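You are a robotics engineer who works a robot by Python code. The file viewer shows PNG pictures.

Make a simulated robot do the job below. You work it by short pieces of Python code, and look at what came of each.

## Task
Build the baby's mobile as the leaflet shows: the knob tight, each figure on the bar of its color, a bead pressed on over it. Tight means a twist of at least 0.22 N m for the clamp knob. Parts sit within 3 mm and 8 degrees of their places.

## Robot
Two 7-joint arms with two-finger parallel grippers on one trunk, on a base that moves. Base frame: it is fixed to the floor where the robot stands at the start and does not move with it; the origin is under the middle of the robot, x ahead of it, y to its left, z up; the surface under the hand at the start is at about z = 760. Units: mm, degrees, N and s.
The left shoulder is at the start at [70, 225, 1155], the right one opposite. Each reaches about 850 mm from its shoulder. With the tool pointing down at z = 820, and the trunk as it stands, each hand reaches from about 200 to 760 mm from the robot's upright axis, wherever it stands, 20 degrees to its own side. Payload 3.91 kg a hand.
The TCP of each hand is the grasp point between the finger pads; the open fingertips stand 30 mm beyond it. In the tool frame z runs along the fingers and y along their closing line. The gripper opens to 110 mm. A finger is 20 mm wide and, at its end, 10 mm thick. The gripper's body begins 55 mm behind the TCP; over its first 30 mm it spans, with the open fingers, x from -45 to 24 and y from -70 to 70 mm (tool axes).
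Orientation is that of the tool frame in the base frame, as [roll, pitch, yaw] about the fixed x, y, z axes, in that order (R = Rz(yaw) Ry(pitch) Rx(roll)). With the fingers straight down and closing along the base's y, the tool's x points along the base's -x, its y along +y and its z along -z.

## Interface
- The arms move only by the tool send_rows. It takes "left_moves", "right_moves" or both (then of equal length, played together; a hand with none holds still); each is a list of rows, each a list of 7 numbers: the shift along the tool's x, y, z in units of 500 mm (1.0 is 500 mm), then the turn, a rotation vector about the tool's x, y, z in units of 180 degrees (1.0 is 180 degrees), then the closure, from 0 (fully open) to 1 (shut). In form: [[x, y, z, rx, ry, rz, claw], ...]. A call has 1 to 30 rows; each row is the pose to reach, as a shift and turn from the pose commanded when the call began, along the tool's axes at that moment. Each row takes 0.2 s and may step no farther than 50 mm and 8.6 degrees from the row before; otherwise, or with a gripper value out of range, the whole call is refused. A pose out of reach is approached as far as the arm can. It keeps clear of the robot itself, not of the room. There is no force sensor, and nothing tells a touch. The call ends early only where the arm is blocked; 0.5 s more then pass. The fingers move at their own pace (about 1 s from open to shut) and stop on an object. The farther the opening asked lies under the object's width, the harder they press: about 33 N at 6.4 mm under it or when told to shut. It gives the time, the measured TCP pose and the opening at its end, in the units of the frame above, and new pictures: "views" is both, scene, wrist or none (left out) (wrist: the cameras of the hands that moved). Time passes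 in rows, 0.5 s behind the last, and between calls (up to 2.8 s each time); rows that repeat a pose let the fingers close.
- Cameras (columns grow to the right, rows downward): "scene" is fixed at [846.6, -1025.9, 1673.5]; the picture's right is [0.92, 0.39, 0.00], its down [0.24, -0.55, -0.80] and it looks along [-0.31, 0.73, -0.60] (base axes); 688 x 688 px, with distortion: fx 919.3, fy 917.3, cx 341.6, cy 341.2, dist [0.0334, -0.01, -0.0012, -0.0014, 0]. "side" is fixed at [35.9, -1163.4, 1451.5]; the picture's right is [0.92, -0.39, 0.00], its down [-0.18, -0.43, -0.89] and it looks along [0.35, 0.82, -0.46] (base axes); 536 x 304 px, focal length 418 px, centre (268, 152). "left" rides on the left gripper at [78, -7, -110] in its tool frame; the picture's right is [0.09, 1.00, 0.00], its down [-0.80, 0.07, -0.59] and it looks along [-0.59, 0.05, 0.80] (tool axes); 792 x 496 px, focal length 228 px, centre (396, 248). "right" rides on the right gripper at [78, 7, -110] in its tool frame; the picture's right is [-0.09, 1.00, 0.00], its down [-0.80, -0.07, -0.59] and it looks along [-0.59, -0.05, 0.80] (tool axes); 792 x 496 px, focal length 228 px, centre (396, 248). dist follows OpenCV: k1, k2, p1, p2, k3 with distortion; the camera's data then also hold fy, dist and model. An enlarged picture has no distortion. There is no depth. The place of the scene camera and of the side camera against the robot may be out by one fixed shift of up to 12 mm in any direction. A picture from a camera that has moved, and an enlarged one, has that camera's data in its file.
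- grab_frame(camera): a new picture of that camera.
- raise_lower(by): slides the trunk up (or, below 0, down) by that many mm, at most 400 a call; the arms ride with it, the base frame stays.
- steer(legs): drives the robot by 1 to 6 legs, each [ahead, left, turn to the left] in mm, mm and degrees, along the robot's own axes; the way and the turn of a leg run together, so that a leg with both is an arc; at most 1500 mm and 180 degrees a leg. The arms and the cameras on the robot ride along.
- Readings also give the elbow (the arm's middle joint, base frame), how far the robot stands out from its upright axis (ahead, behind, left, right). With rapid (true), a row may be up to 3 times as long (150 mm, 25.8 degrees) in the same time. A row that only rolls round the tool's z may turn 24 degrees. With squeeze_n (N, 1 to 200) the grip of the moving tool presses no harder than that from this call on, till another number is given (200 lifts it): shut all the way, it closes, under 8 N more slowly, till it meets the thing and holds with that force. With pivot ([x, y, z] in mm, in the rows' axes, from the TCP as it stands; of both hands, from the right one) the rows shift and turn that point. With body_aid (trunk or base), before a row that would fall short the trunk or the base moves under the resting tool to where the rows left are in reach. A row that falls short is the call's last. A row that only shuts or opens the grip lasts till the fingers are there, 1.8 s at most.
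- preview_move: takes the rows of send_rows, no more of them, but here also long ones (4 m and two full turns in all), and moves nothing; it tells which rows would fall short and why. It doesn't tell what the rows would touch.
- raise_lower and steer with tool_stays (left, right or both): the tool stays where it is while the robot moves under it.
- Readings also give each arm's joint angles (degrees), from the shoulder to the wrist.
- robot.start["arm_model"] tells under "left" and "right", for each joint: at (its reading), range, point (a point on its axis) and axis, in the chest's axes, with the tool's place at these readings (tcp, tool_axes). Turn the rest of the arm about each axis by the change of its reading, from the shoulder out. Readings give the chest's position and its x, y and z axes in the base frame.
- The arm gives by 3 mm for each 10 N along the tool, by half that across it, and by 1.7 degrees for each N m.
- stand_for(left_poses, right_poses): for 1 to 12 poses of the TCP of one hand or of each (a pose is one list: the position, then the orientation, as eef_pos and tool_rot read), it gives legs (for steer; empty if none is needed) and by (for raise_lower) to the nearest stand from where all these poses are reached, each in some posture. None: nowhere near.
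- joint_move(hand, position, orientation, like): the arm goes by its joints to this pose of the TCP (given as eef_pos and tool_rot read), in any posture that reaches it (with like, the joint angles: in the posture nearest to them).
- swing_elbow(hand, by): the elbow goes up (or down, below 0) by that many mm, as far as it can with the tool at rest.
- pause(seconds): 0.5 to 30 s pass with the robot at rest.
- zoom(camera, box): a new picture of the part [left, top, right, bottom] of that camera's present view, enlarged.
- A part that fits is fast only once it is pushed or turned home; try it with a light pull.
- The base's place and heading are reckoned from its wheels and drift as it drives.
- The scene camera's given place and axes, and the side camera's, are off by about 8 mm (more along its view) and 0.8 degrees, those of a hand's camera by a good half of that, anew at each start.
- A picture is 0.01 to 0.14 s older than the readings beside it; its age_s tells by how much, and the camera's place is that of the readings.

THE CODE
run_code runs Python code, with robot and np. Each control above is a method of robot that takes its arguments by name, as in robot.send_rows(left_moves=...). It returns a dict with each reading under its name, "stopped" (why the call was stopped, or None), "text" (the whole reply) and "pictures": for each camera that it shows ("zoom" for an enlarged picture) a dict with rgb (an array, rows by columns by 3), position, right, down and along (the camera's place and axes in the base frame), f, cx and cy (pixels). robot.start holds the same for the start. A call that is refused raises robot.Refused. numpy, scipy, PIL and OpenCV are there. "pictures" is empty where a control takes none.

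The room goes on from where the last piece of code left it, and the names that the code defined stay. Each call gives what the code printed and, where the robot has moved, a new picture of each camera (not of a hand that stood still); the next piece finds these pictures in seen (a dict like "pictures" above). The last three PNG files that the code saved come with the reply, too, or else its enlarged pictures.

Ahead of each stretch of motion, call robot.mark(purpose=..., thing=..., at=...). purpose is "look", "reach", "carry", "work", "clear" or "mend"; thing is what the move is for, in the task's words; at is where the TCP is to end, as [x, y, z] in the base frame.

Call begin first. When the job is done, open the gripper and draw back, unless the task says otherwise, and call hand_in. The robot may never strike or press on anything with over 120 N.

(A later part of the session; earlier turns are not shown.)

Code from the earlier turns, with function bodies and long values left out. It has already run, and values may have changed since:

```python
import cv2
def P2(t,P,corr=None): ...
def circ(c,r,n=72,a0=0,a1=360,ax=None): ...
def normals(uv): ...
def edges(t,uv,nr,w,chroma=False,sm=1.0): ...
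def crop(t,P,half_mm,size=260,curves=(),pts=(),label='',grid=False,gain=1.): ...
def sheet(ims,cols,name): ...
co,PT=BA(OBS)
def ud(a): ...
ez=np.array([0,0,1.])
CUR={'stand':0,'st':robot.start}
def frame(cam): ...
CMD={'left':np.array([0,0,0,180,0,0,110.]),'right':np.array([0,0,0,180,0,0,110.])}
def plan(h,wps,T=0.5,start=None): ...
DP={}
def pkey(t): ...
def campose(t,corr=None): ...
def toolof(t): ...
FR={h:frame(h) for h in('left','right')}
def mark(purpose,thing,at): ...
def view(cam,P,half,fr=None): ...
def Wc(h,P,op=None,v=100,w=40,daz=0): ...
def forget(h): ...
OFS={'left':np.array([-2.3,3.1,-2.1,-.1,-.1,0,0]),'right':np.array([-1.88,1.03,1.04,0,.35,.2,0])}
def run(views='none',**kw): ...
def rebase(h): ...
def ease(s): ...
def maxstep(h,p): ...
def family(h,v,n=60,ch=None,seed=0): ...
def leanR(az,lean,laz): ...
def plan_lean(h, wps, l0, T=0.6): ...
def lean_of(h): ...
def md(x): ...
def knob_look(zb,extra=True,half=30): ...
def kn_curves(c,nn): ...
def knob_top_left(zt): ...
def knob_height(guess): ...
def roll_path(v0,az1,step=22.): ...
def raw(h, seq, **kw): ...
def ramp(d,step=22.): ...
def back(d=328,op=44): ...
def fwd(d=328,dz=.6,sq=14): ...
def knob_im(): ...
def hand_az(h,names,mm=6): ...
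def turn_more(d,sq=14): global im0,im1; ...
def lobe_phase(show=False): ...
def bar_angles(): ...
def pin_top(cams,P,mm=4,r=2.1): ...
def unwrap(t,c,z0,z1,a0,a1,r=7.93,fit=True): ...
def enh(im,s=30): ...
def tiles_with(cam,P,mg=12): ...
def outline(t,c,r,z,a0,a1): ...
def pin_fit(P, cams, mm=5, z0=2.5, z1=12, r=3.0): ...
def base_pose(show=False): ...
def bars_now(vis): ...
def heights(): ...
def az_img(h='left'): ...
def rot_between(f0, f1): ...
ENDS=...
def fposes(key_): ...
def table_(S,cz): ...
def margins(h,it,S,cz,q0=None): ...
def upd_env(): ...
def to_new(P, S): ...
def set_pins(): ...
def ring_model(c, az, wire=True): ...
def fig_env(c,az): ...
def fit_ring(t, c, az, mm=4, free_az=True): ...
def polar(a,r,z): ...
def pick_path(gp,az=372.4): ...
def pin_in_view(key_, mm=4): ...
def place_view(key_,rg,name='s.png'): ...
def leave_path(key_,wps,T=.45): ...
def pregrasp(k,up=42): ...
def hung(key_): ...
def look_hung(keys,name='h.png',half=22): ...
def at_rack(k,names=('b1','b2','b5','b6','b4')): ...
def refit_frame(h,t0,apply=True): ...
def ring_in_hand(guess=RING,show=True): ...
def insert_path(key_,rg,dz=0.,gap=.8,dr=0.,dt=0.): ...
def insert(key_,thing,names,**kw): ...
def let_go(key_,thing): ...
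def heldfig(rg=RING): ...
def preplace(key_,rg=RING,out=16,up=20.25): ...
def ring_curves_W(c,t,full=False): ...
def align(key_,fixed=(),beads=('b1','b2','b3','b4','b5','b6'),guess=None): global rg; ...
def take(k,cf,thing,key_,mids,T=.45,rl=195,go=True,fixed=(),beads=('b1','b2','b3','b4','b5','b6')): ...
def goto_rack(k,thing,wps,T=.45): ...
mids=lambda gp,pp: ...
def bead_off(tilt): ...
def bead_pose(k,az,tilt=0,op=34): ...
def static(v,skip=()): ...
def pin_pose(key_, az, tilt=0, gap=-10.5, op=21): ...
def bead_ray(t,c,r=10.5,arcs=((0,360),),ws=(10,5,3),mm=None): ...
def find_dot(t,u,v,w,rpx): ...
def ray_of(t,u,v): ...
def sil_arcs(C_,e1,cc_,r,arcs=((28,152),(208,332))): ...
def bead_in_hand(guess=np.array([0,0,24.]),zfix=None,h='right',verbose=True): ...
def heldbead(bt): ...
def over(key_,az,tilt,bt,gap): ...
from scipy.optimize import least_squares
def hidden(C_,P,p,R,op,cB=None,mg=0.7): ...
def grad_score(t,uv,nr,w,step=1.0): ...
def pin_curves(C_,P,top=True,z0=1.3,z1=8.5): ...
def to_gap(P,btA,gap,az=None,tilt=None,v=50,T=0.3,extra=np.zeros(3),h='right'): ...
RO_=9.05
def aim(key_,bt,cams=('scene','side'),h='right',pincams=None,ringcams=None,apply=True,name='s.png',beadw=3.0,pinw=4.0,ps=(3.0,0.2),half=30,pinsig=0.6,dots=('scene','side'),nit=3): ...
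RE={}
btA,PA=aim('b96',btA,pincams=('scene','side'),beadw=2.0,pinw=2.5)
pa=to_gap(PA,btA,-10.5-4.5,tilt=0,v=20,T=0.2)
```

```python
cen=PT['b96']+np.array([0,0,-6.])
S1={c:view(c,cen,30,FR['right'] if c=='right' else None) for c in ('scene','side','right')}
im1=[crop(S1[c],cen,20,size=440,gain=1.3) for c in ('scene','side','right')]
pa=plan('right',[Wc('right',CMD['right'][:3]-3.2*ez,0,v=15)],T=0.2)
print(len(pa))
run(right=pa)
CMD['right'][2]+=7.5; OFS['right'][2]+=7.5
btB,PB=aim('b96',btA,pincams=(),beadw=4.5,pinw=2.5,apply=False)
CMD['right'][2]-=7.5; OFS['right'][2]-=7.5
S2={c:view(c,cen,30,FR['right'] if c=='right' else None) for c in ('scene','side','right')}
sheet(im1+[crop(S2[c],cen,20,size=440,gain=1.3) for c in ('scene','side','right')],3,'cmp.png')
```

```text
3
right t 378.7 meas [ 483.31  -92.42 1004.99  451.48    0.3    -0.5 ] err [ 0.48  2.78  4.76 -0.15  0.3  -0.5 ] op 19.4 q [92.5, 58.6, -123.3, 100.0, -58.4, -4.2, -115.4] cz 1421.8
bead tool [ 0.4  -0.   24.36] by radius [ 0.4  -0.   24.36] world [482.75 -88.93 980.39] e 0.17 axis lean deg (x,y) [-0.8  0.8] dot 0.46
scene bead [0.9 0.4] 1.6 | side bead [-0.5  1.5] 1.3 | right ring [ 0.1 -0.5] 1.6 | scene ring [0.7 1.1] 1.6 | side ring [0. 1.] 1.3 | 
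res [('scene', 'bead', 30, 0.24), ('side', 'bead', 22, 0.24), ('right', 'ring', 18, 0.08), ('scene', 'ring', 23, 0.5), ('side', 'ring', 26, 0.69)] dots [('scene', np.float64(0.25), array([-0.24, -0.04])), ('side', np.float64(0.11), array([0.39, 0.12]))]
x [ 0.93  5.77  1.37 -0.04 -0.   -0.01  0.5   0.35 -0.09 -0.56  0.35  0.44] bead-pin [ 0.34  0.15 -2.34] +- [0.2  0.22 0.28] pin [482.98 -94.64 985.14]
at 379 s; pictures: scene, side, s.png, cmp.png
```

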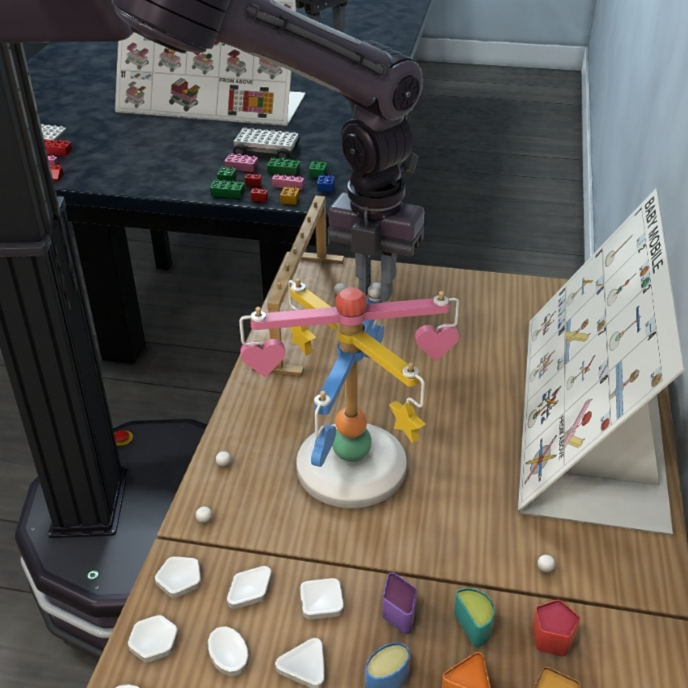

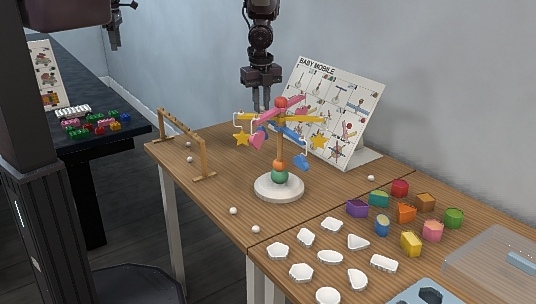

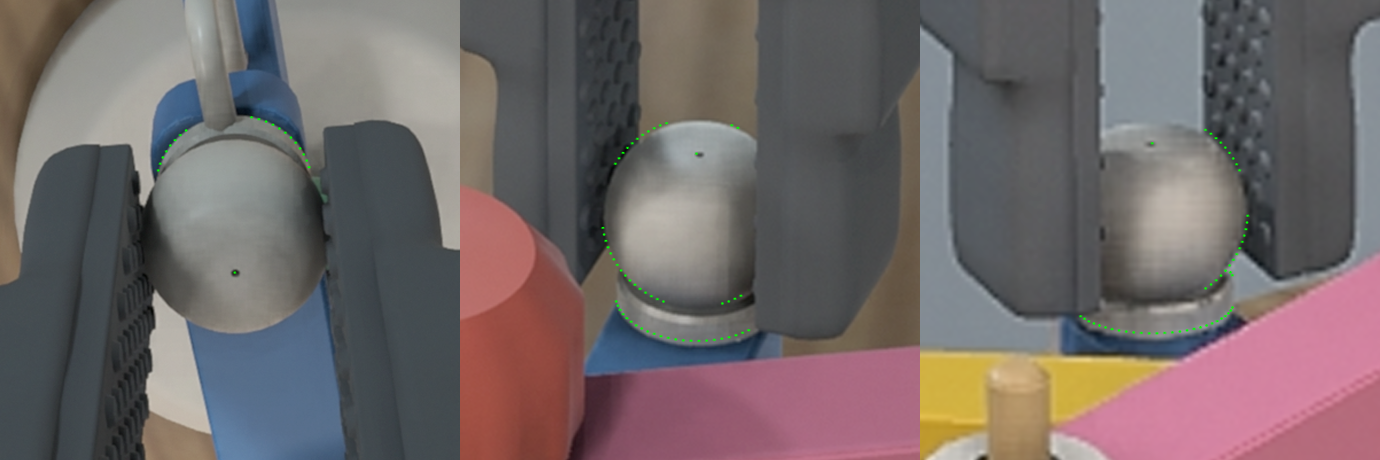

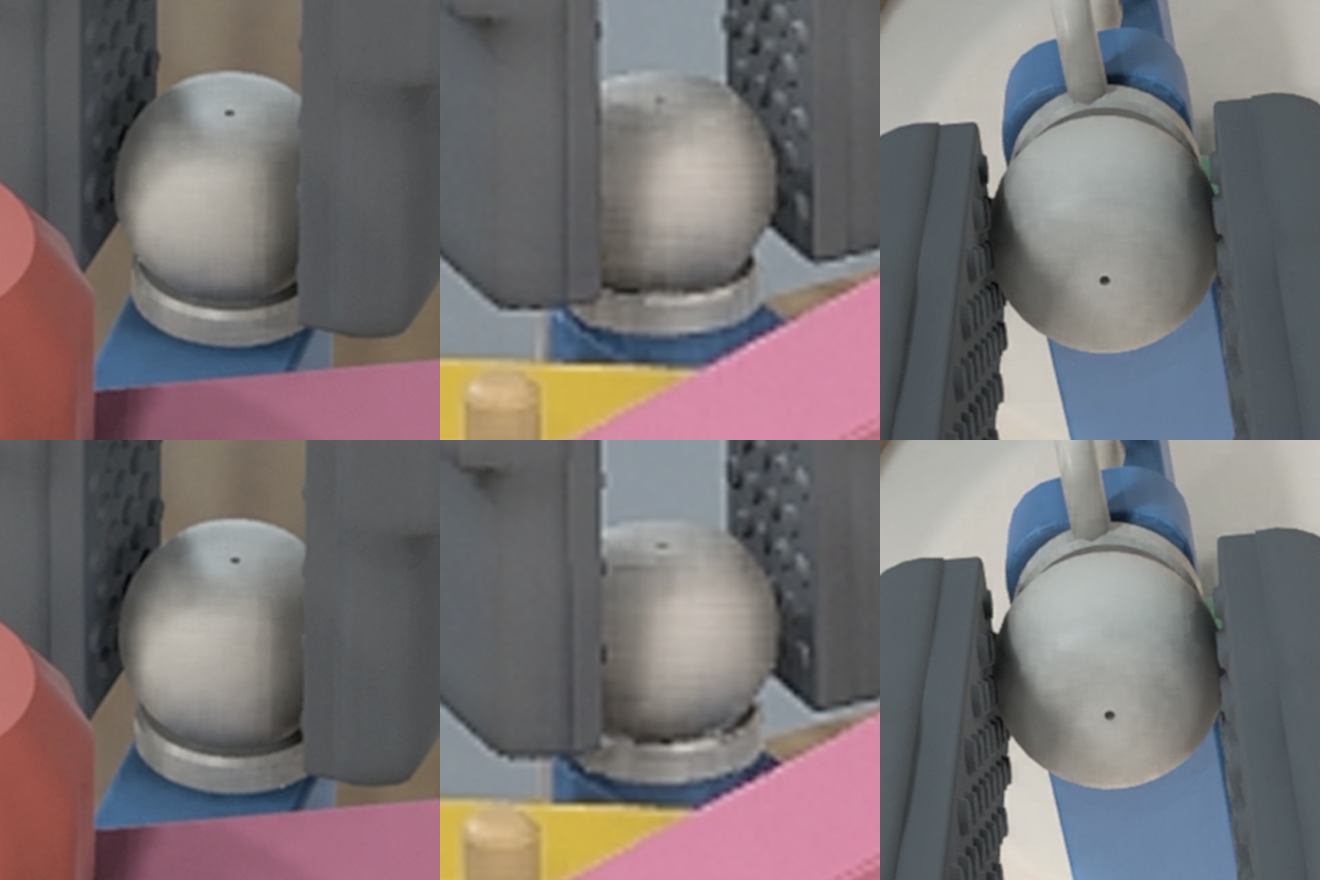

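```python
c=CMD['right'][:3].copy(); c[2]=1009.8
pa=plan('right',[Wc('right',c,0,v=20)],T=0.2)
print(len(pa))
run(right=pa)
CMD['right'][2]-=1; OFS['right'][2]-=1
btB,PB=aim('b96',btA,pincams=(),beadw=3,pinw=2.5,apply=False)
CMD['right'][2]+=1; OFS['right'][2]+=1
S3={c:view(c,cen,30,FR['right'] if c=='right' else None) for c in ('scene','side','right')}
sheet(im1+[crop(S3[c],cen,20,size=440,gain=1.3) for c in ('scene','side','right')],3,'cmp.png')
```

```text
4
right t 379.7 meas [ 482.31  -92.01 1007.39  451.48    0.3    -0.4 ] err [-0.52  3.18 -2.41 -0.15  0.3  -0.4 ] op 19.4 q [93.0, 59.2, -123.1, 100.9, -59.0, -4.3, -115.2] cz 1420.3
bead tool [ 0.26 -0.03 24.36] by radius [ 0.4  -0.01 24.11] world [482.92 -90.8  983.65] e 0.16 axis lean deg (x,y) [-0.5  0.2] dot 0.45
scene bead [ 0.4 -0.2] 1.5 | side bead [-0.5  1.5] 1.2 | right ring [ 0.1 -0.4] 1.5 | scene ring [0.4 0. ] 1.4 | side ring [-0.5 -0.5] 1.2 | 
res [('scene', 'bead', 31, 0.16), ('side', 'bead', 22, 0.15), ('right', 'ring', 19, 0.04), ('scene', 'ring', 25, 0.04), ('side', 'ring', 30, 0.05)] dots [('scene', np.float64(0.25), array([-0.07,  0.02])), ('side', np.float64(0.08), array([0.25, 0.04]))]
x [ 0.39  3.63  1.67 -0.02  0.    0.    0.37  0.39 -0.03 -0.07  0.35  0.45] bead-pin [ 0.22 -0.16 -1.13] +- [0.19 0.21 0.21] pin [482.84 -94.6  985.63]
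at 380 s; pictures: scene, side, s.png, cmp.png
```

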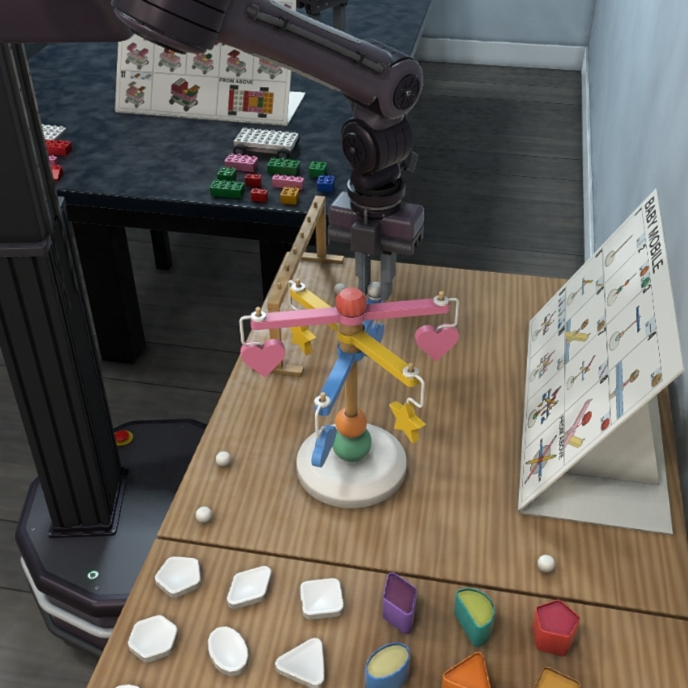

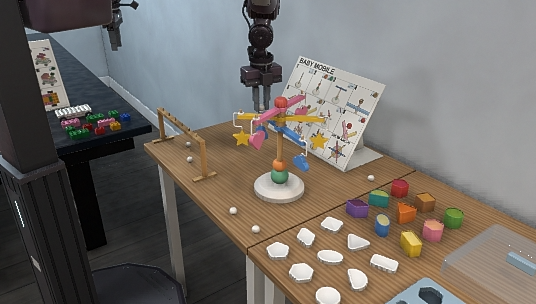

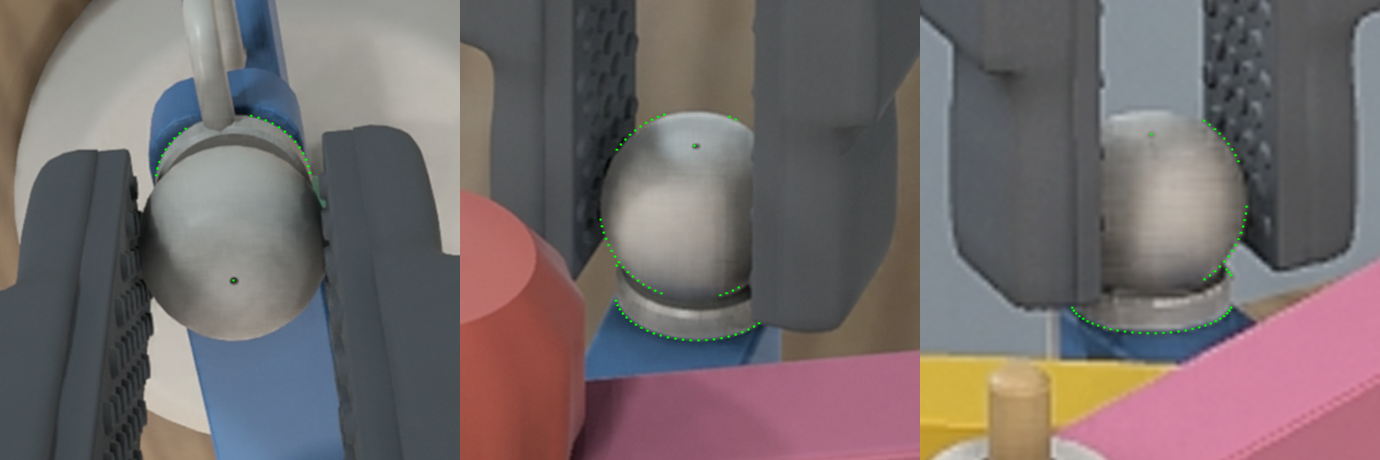

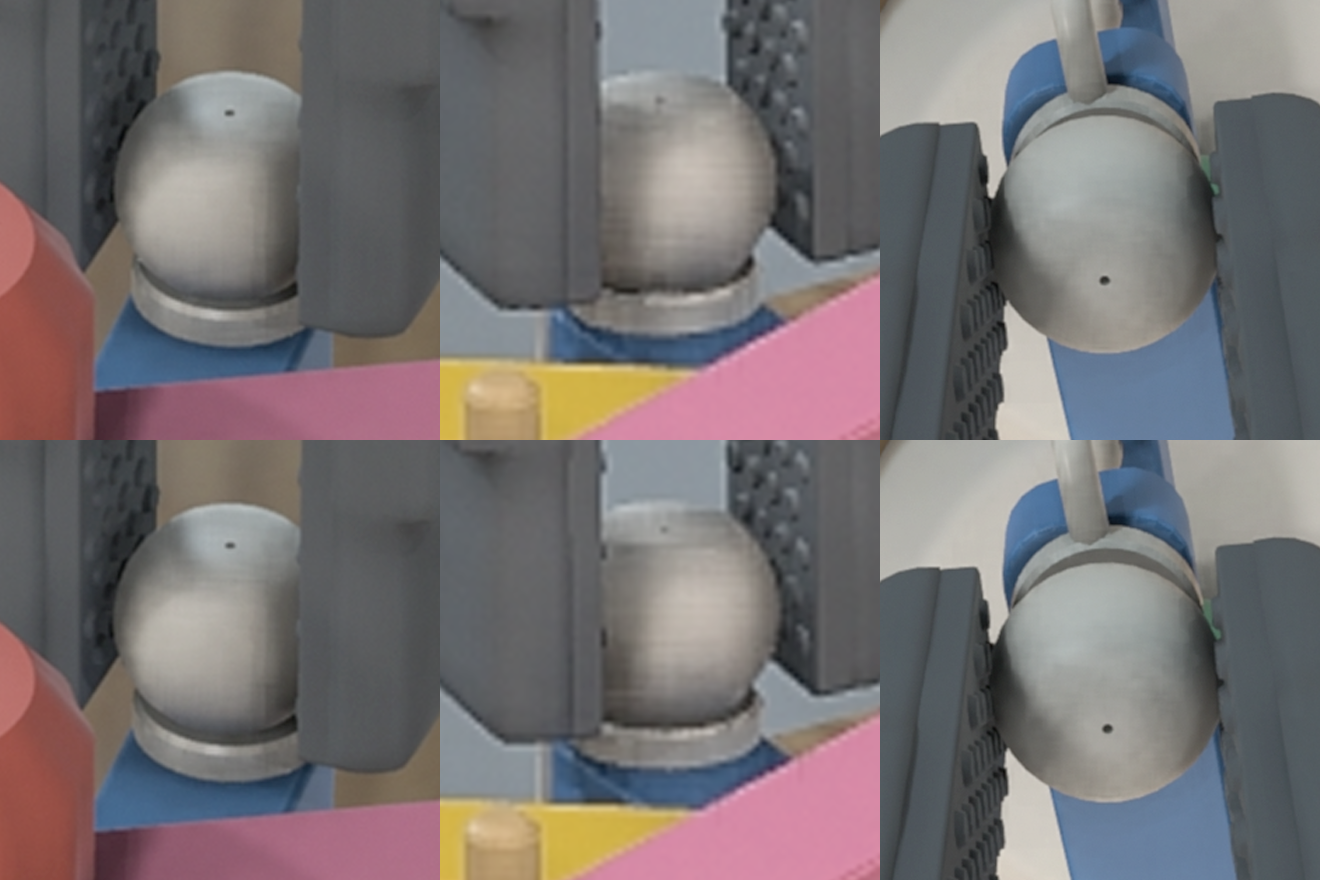

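```python
c=CMD['right'][:3].copy(); c[2]+=1.8
pa=plan('right',[Wc('right',c,0,v=15)],T=0.2)
print(len(pa))
run(right=pa)
CMD['right'][2]-=2; OFS['right'][2]-=2
btB,PB=aim('b96',btA,pincams=(),beadw=3,pinw=2.5,apply=False)
CMD['right'][2]+=2; OFS['right'][2]+=2
S4={c:view(c,cen,30,FR['right'] if c=='right' else None) for c in ('scene','side','right')}
sheet([crop(S[c],cen,20,size=440,gain=1.3) for S in (S3,S4) for c in ('scene','side','right')],3,'cmp.png')
```

```text
2
right t 380.7 meas [ 482.21  -92.51 1009.99  451.58    0.4    -0.3 ] err [-0.62  2.68 -1.61 -0.05  0.4  -0.3 ] op 19.4 q [93.3, 59.2, -122.9, 101.0, -59.5, -4.0, -115.2] cz 1421.0
bead tool [ 0.26 -0.02 24.36] by radius [ 0.41 -0.01 24.11] world [483.51 -91.02 987.25] e 0.18 axis lean deg (x,y) [-0.4 -0.5] dot 0.44
scene bead [ 0.2 -2.6] 1.5 | side bead [-0.5 -2.5] 1.3 | right ring [ 0.1 -1. ] 1.6 | scene ring [ 0.4 -0.9] 1.3 | side ring [-0.5 -0.5] 1.2 | 
res [('scene', 'bead', 25, 0.19), ('side', 'bead', 23, 0.18), ('right', 'ring', 20, 0.05), ('scene', 'ring', 33, 0.07), ('side', 'ring', 30, 0.19)] dots [('scene', np.float64(0.24), array([ 0.  , -0.06])), ('side', np.float64(0.14), array([0.18, 0.27]))]
x [-0.57  3.17  1.45 -0.02 -0.    0.    0.02  0.37 -0.04  0.24  0.33  0.44] bead-pin [0.24 0.21 2.07] +- [0.19 0.21 0.22] pin [482.49 -94.62 985.94]
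at 381 s; pictures: scene, right, side, s.png, cmp.png
```

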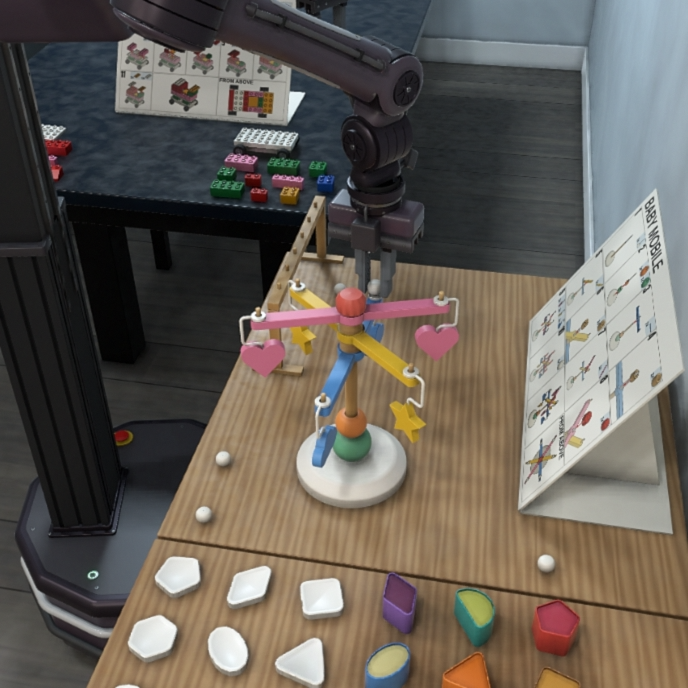

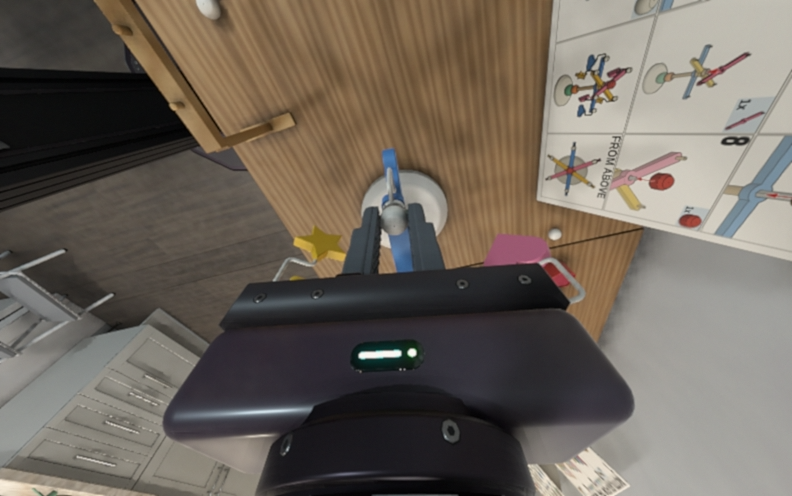

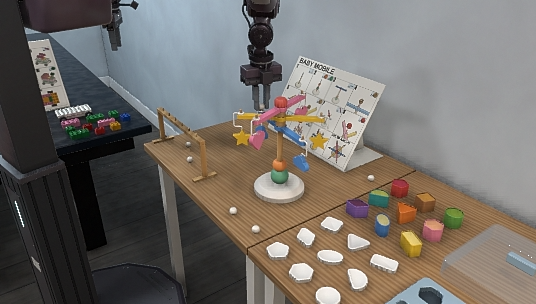

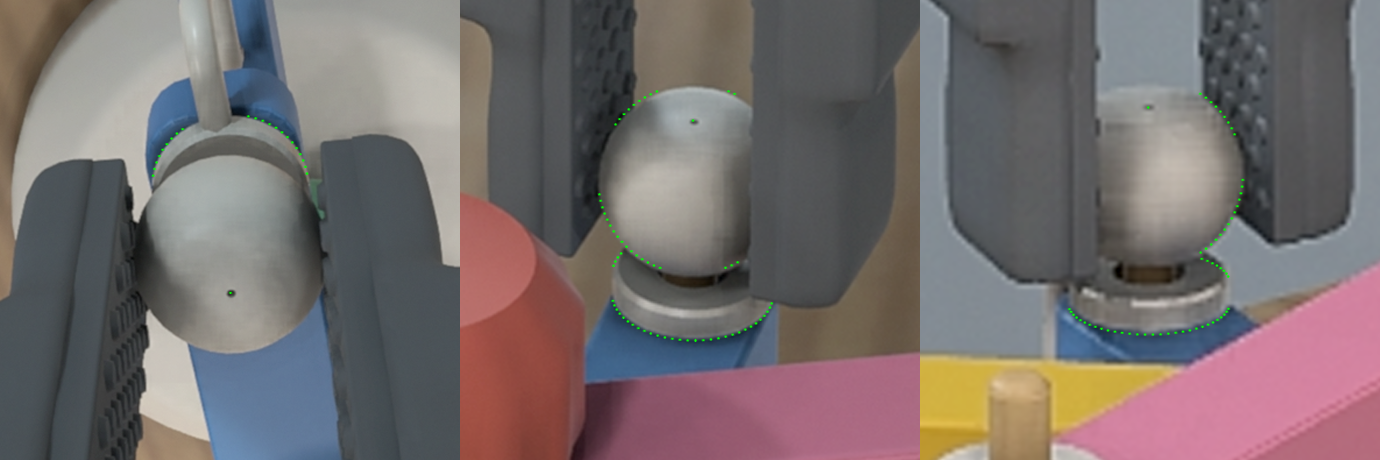

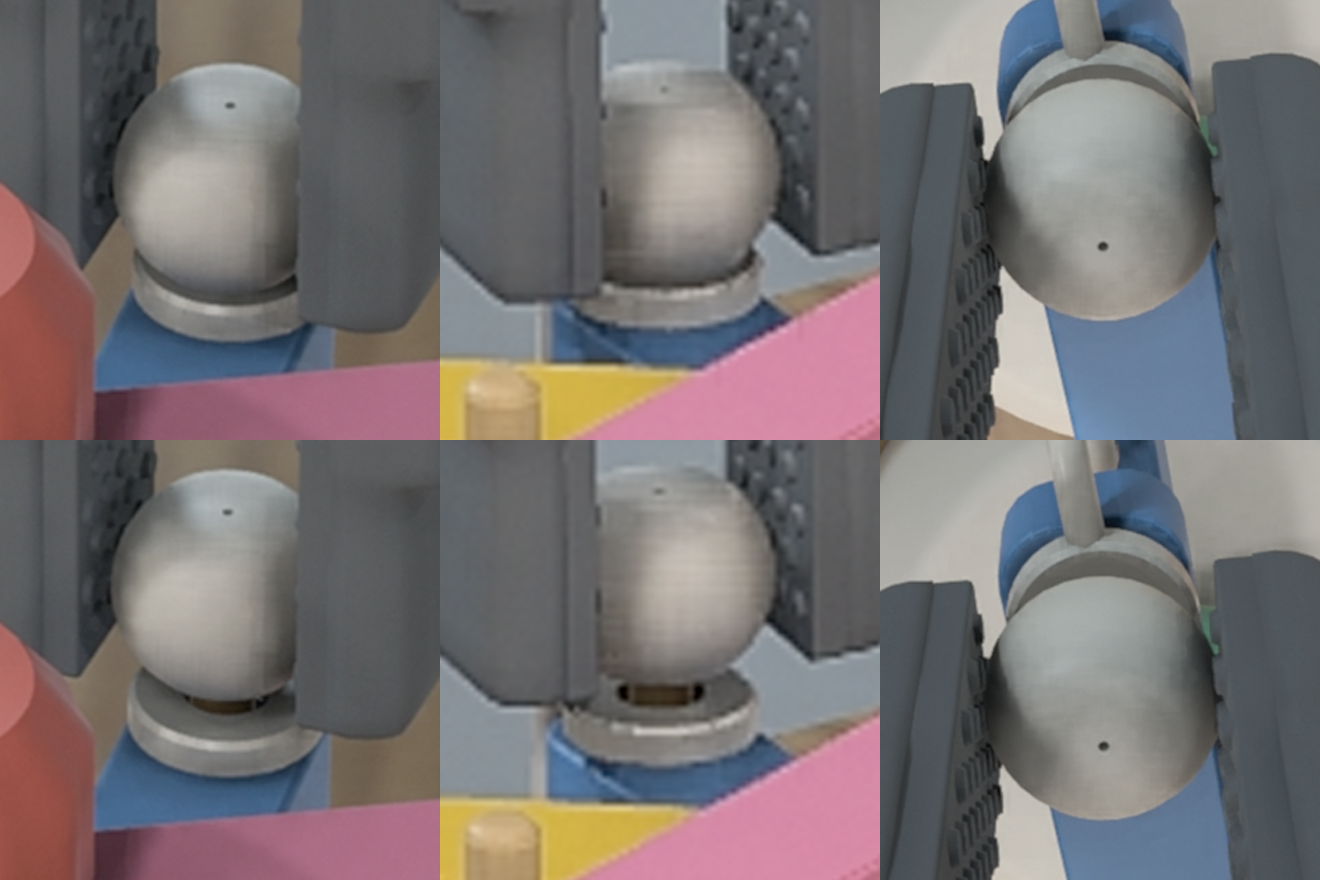

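```python
def reg(a,b,box):
    x0,y0,x1,y1=box
    A=cv2.GaussianBlur(a.astype(np.float32),(0,0),1.5); B=cv2.GaussianBlur(b.astype(np.float32),(0,0),1.5)
    def feat(I): 
        L=np.log(I+20); return L
    A=feat(A);B=feat(B)
    Y,X=np.mgrid[y0:y1,x0:x1].astype(np.float32)
    def f(s):
        W=cv2.remap(B,X+np.float32(s[0]),Y+np.float32(s[1]),cv2.INTER_CUBIC)
        d=(W-A[y0:y1,x0:x1]); d=d-d.mean((0,1)); return d.ravel()
    best=min(((np.mean(f((i,j))**2),i,j) for i in range(-12,13,2) for j in range(-44,25,2)))
    s=least_squares(f,np.array(best[1:],float)+0.3,diff_step=None,x_scale=1.0,jac=lambda s:np.stack([(f(s+d)-f(s-d))/0.5 for d in (np.array([.25,0]),np.array([0,.25]))],1))
    return s.x
CR={n:{c:crop(S[c],cen,20,size=440,gain=1.0) for c in ('scene','side')} for n,S in (('15N',S1),('25N',S2),('S3',S3),('S4',S4))}
for n in CR:
    print(n,'scene bar',np.round(reg(CR['S4']['scene'],CR[n]['scene'],(100,318,200,375)),2),'ring',np.round(reg(CR['S4']['scene'],CR[n]['scene'],(135,318,290,350)),2),
      'knob',np.round(reg(CR['S4']['scene'],CR[n]['scene'],(2,170,85,300)),2),
      '| side ring',np.round(reg(CR['S4']['side'],CR[n]['side'],(120,312,320,345)),2),'pinkpin',np.round(reg(CR['S4']['side'],CR[n]['side'],(15,362,110,420)),2))
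for n in CR: print(n,'dot',np.round(find_dot(dict(rgb=CR[n]['scene']),230,100,40,4.5),2))
```

```text
15N scene bar [1.07 8.34] ring [ 2.88 10.01] knob [-1.99 -0.25] | side ring [-6.15  8.97] pinkpin [-0.46  0.72]
25N scene bar [ 0.18 12.98] ring [ 6.07 17.06] knob [ 0.05 -0.56] | side ring [ -1.21 -47.08] pinkpin [-1.39  0.19]
S3 scene bar [3.64 4.71] ring [4.39 5.06] knob [-0.72  0.58] | side ring [-2.3   3.08] pinkpin [-0.36  0.75]
S4 scene bar [-0.01  0.01] ring [-0.01  0.01] knob [-0.01  0.01] | side ring [-0.    0.01] pinkpin [-0.  0.]
15N dot [228.99 112.66   0.28]
25N dot [234.8  120.12   0.28]
S3 dot [229.75 105.19   0.28]
S4 dot [227.16  71.93   0.27]
at 381 s; pictures: none, as the robot has not moved
```

```python
def gauge():
    S={c:view(c,cen,30,None) for c in ('scene',)}
    im=crop(S['scene'],cen,20,size=440,gain=1.0)
    r=reg(CR['S4']['scene'],im,(135,318,290,350)); d=np.array(find_dot(dict(rgb=im),230,100,40,4.5)[:2])-np.array([227.16,71.93])
    return im,r,d
mark('mend','bead',[482.8,-95.2,1008.2])
GL=[]
im,r,d=gauge(); print('start',np.round(r,1),np.round(d,1))
for dz in (1.6,1.3,1.3,1.3,1.5,1.5,1.5):
    c=CMD['right'][:3].copy(); c[2]-=dz
    v=CMD['right'].copy(); v[:3]=c; v[6]=0
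    run(right=np.array([v]))
    im,r,d=gauge(); GL.append(im)
    print('   cmd z',round(c[2],1),'bar down mm',round(r[1]/9,2),'bead down',round(d[1]/9,2),'gap',round((31-(d[1]-r[1]))/9,2),'lat',np.round([r[0]/11,d[0]/11],2))
    if (31-(d[1]-r[1]))/9<0.15 and r[1]/9>0.8: break
sheet(GL,4,'cmp.png')
```

```text
start [-0. -0.] [0. 0.]
right t 381.2 meas [ 482.01  -93.11 1009.79  451.58    0.4    -0.2 ] err [-0.82  2.08 -0.21 -0.05  0.4  -0.2 ] op 19.4 q [93.1, 59.3, -123.0, 100.9, -59.2, -4.1, -115.2] cz 1421.0
   cmd z 1010.0 bar down mm 0.07 bead down 2.04 gap 1.47 lat [-0.01 -0.72]
right t 381.7 meas [ 482.61  -93.01 1008.99  451.58    0.3    -0.2 ] err [-0.22  2.18  0.29 -0.05  0.3  -0.2 ] op 19.4 q [93.0, 59.1, -123.0, 100.9, -59.2, -4.2, -115.2] cz 1421.0
   cmd z 1008.7 bar down mm 0.09 bead down 2.6 gap 0.93 lat [-0.04 -0.7 ]
right t 382.3 meas [ 482.21  -92.01 1006.69  451.58    0.3    -0.3 ] err [-0.62  3.18 -0.71 -0.05  0.3  -0.3 ] op 19.4 q [92.8, 59.0, -123.0, 100.6, -59.0, -4.2, -115.3] cz 1421.0
   cmd z 1007.4 bar down mm 0.26 bead down 4.22 gap -0.52 lat [-0.14 -0.39]
right t 382.8 meas [ 482.21  -91.81 1006.39  451.58    0.3    -0.3 ] err [-0.62  3.38  0.29 -0.05  0.3  -0.3 ] op 19.4 q [92.7, 58.9, -123.0, 100.5, -59.0, -4.2, -115.3] cz 1421.0
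   cmd z 1006.1 bar down mm 0.5 bead down 4.45 gap -0.51 lat [-0.08 -0.31]
right t 383.1 meas [ 482.51  -91.81 1006.19  451.58    0.3    -0.3 ] err [-0.32  3.38  1.59 -0.05  0.3  -0.3 ] op 19.4 q [92.6, 58.8, -123.0, 100.4, -58.9, -4.2, -115.3] cz 1421.1
   cmd z 1004.6 bar down mm 0.66 bead down 4.58 gap -0.48 lat [-0.06 -0.32]
right t 383.5 meas [ 482.51  -91.61 1005.89  451.48    0.2    -0.3 ] err [-0.32  3.58  2.79 -0.15  0.2  -0.3 ] op 19.4 q [92.5, 58.7, -123.0, 100.3, -58.9, -4.2, -115.3] cz 1420.9
   cmd z 1003.1 bar down mm 0.99 bead down 4.87 gap -0.43 lat [ 0.09 -0.2 ]
at 384 s; pictures: scene, right, side, cmp.png
```

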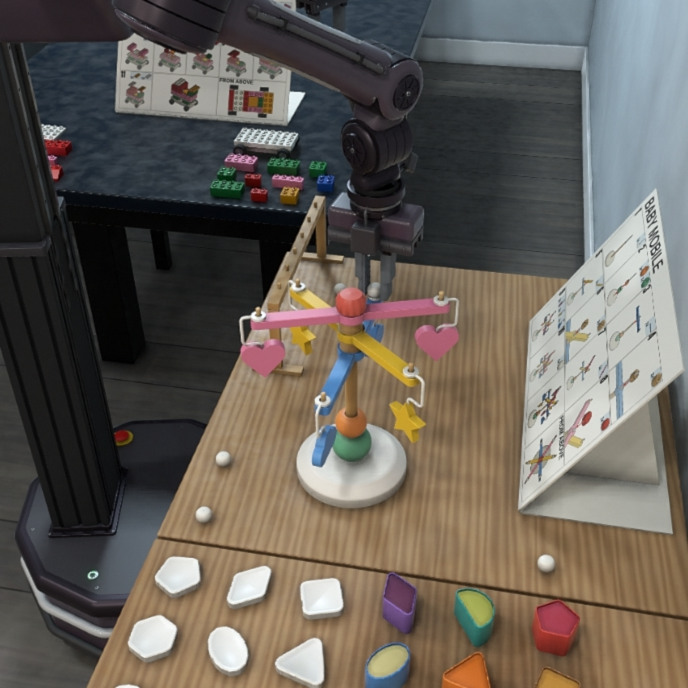

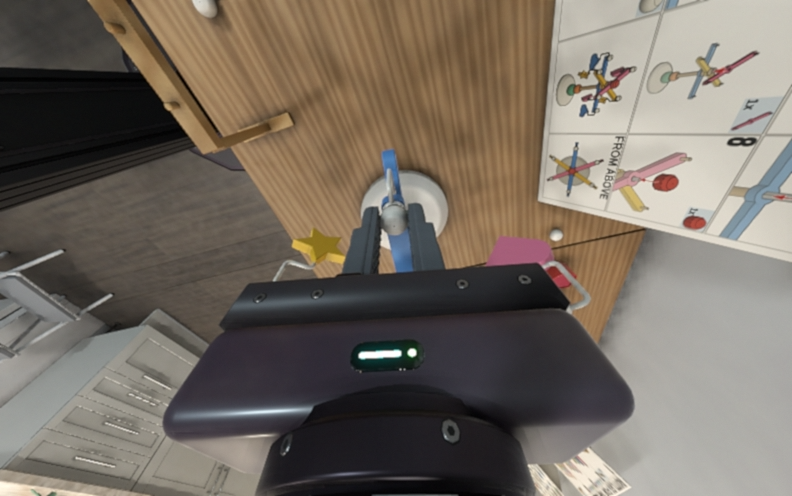

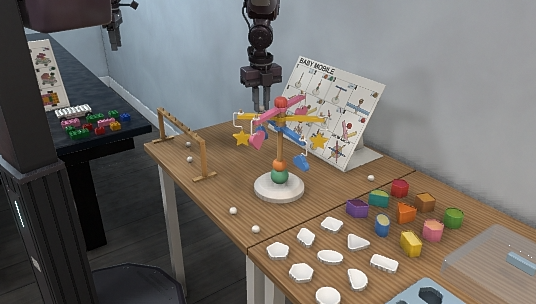

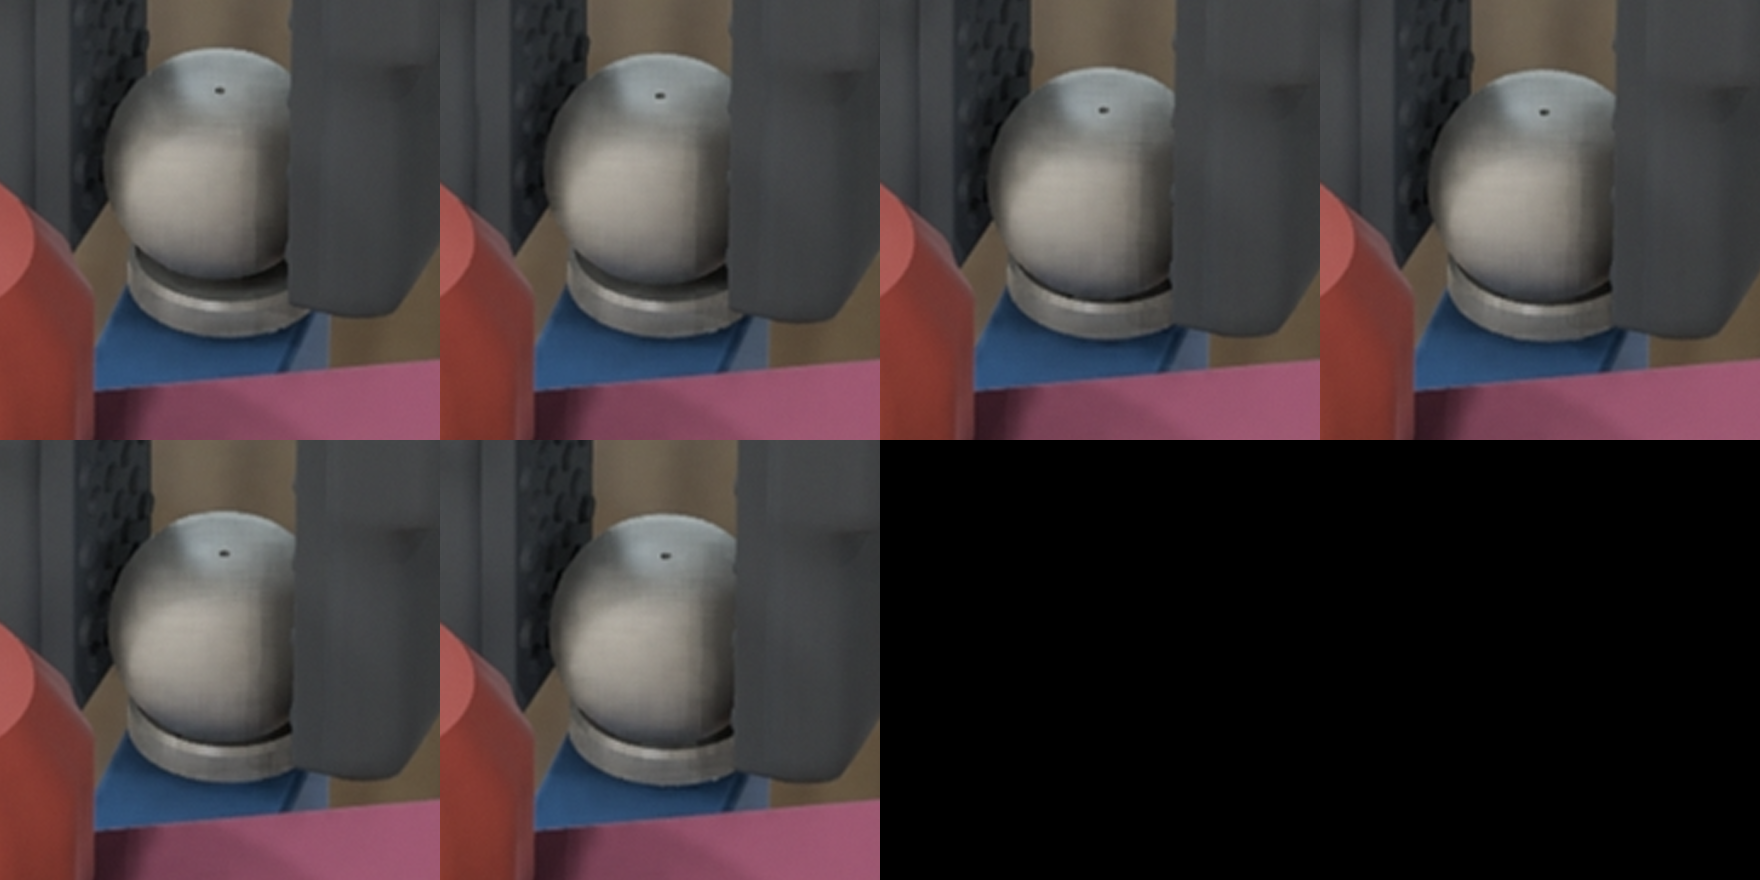

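```python
def aim_loaded(key_,bt,dz,**kw):
    CMD['right'][2]+=dz; OFS['right'][2]+=dz
    try: r=aim(key_,bt,apply=False,**kw)
    finally: CMD['right'][2]-=dz; OFS['right'][2]-=dz
    return r
PT96=PT['b96'].copy(); PT['b96']=np.array([482.8,-94.65,984.95])
btB,PB=aim_loaded('b96',btA,4,pincams=(),beadw=2,pinw=2.0)
PT['b96']=PT96
S5={c:view(c,cen,30,FR['right'] if c=='right' else None) for c in ('scene','side','right')}
sheet(im1+[crop(S5[c],cen,20,size=440,gain=1.3) for c in ('scene','side','right')],3,'cmp.png')
```

```text
bead tool [ 0.25 -0.03 24.36] by radius [ 0.4  -0.02 24.1 ] world [482.83 -91.16 981.55] e 0.2 axis lean deg (x,y) [-0.6  0.3] dot 0.46
scene bead [ 0.  -0.7] 1.4 | side bead [-0.5  0. ] 1.2 | right ring [-0.1 -0.3] 1.5 | scene ring [-0.2 -0.4] 1.3 | side ring [-0.5  0. ] 1.2 | 
res [('scene', 'bead', 31, 0.21), ('side', 'bead', 22, 0.17), ('right', 'ring', 20, 0.02), ('scene', 'ring', 24, 0.02), ('side', 'ring', 28, 0.05)] dots [('scene', np.float64(0.23), array([-0.05, -0.02])), ('side', np.float64(0.08), array([0.25, 0.22]))]
x [ 0.09  3.83  0.75 -0.02  0.    0.   -0.26  0.26 -0.03 -0.01  0.32  0.44] bead-pin [ 0.15 -0.33 -1.67] +- [0.19 0.2  0.21] pin [482.54 -94.39 984.94]
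at 384 s; pictures: s.png, cmp.png
```

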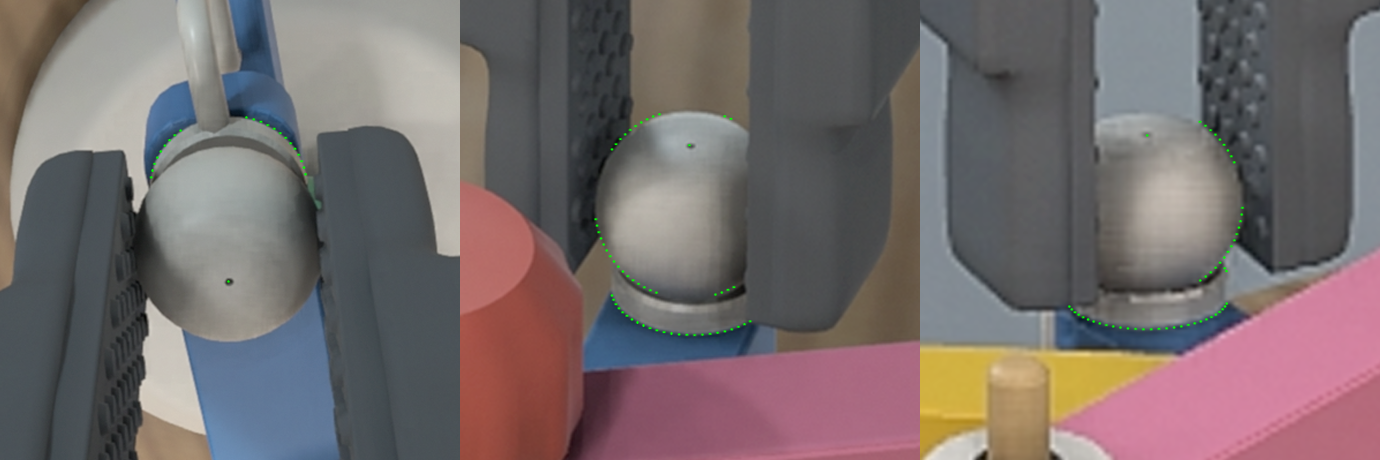

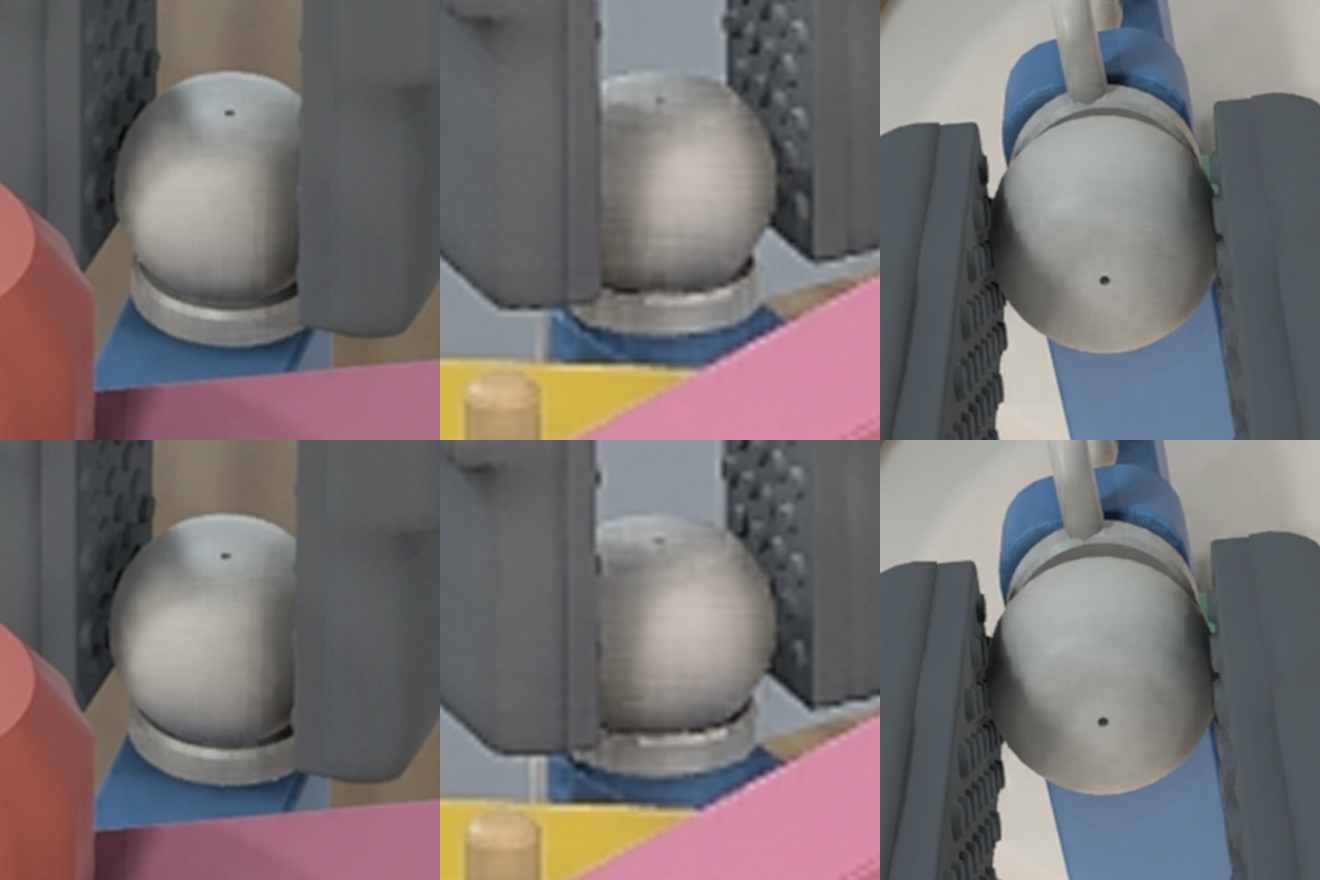

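```python
def step_z(z,n=2,op=0,**kw):
    v=CMD['right'].copy(); v[6]=op
    pa=np.array([np.r_[v[:2],v[2]+(z-v[2])*(i+1)/n,v[3:]] for i in range(n)])
    return run(right=pa,**kw)
def gprint(lbl):
    im,r,d=gauge(); print('  ',lbl,'bar down mm',round(r[1]/9,2),'bead down',round(d[1]/9,2),'gap',round((31-(d[1]-r[1]))/9,2),'lat',np.round([r[0]/11,d[0]/11],2)); return im
GL=[]
mark('work','bead',[482.8,-95.2,1008.2])
step_z(1000.0,2); GL.append(gprint('25N'))
step_z(1008.0,3); GL.append(gprint('neutral'))
step_z(1008.0,1,squeeze_n=1.5); GL.append(gprint('light squeeze'))
sheet(GL,4,'cmp.png')
```

```text
right t 384.1 meas [ 482.01  -90.81 1004.89  451.48    0.4    -0.4 ] err [-0.82  4.38  4.89 -0.15  0.4  -0.4 ] op 19.4 q [92.3, 58.5, -123.0, 99.8, -58.6, -4.1, -115.5] cz 1421.4
   25N bar down mm 1.69 bead down 5.49 gap -0.36 lat [0.73 0.56]
right t 385.0 meas [ 481.91  -92.11 1005.89  451.58    0.3    -0.2 ] err [-0.92  3.08 -2.11 -0.05  0.3  -0.2 ] op 19.4 q [92.6, 59.0, -122.8, 100.7, -59.2, -4.3, -115.2] cz 1422.0
   neutral bar down mm 0.43 bead down 3.83 gap 0.05 lat [0.48 0.13]
right t 386.0 meas [ 482.81  -92.11 1006.69  451.58    0.2    -0.1 ] err [-0.02  3.08 -1.31 -0.05  0.2  -0.1 ] op 20.6 q [92.7, 58.9, -122.7, 100.5, -59.3, -4.1, -115.2] cz 1422.2
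   light squeeze bar down mm -0.18 bead down 2.83 gap 0.44 lat [0.22 0.13]
at 386 s; pictures: scene, side, cmp.png
```

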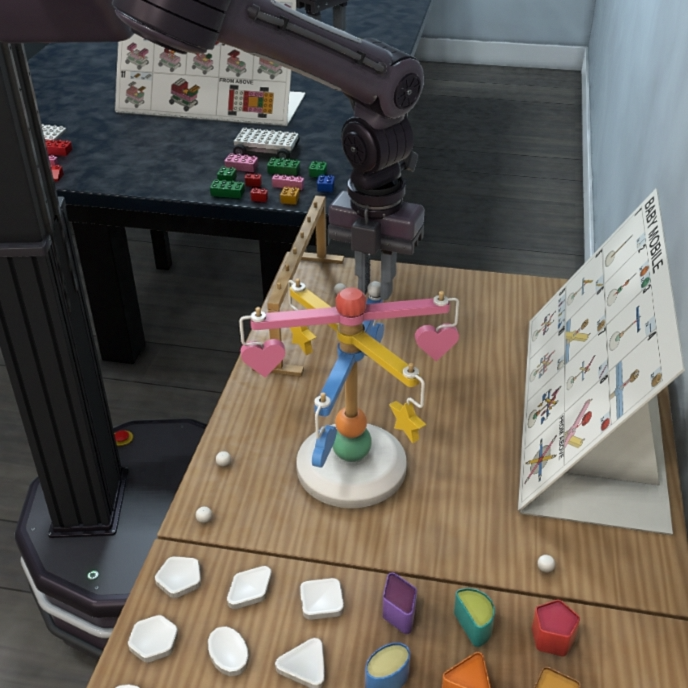

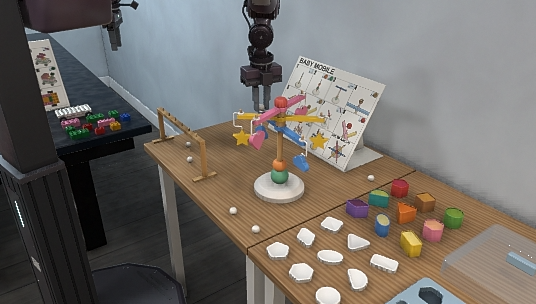

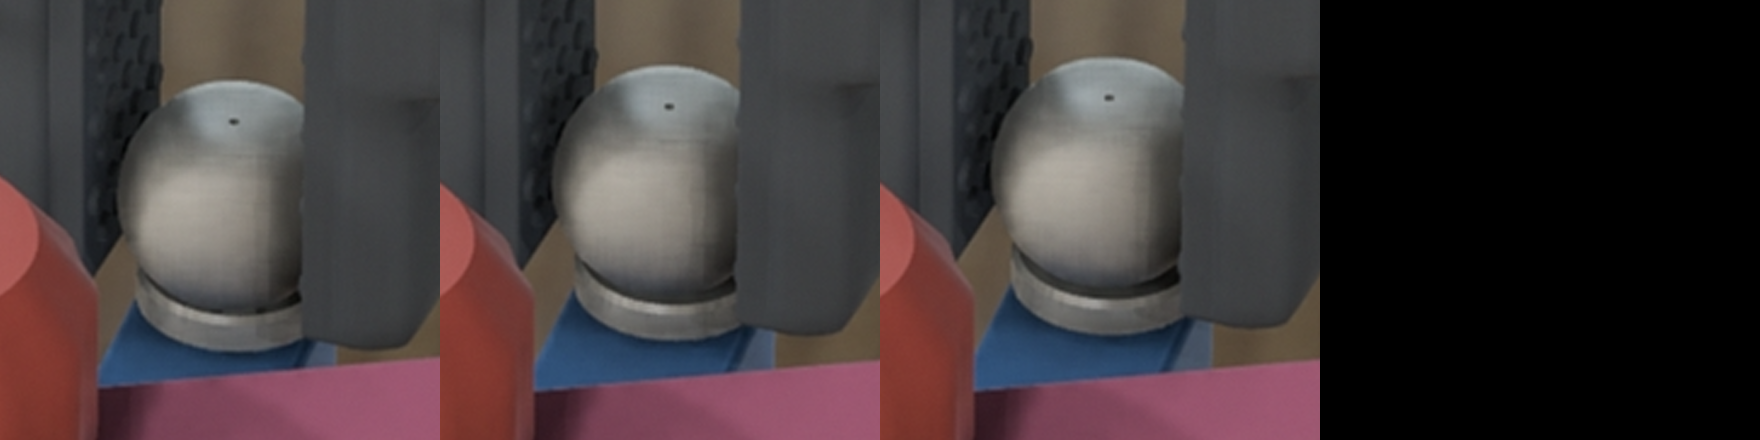

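```python
step_z(1012.0,2); GL.append(gprint('pull 4mm'))
sheet(GL,4,'cmp.png')
```

```text
right t 386.7 meas [ 483.61  -92.02 1011.29  451.58    0.2    -0.1 ] err [ 0.78  3.18 -0.71 -0.05  0.2  -0.1 ] op 20.6 q [93.1, 59.1, -122.6, 100.8, -59.8, -3.9, -115.2] cz 1422.2
   pull 4mm bar down mm -0.23 bead down 0.2 gap 3.02 lat [0.34 0.49]
at 387 s; pictures: scene, right, side, cmp.png
```

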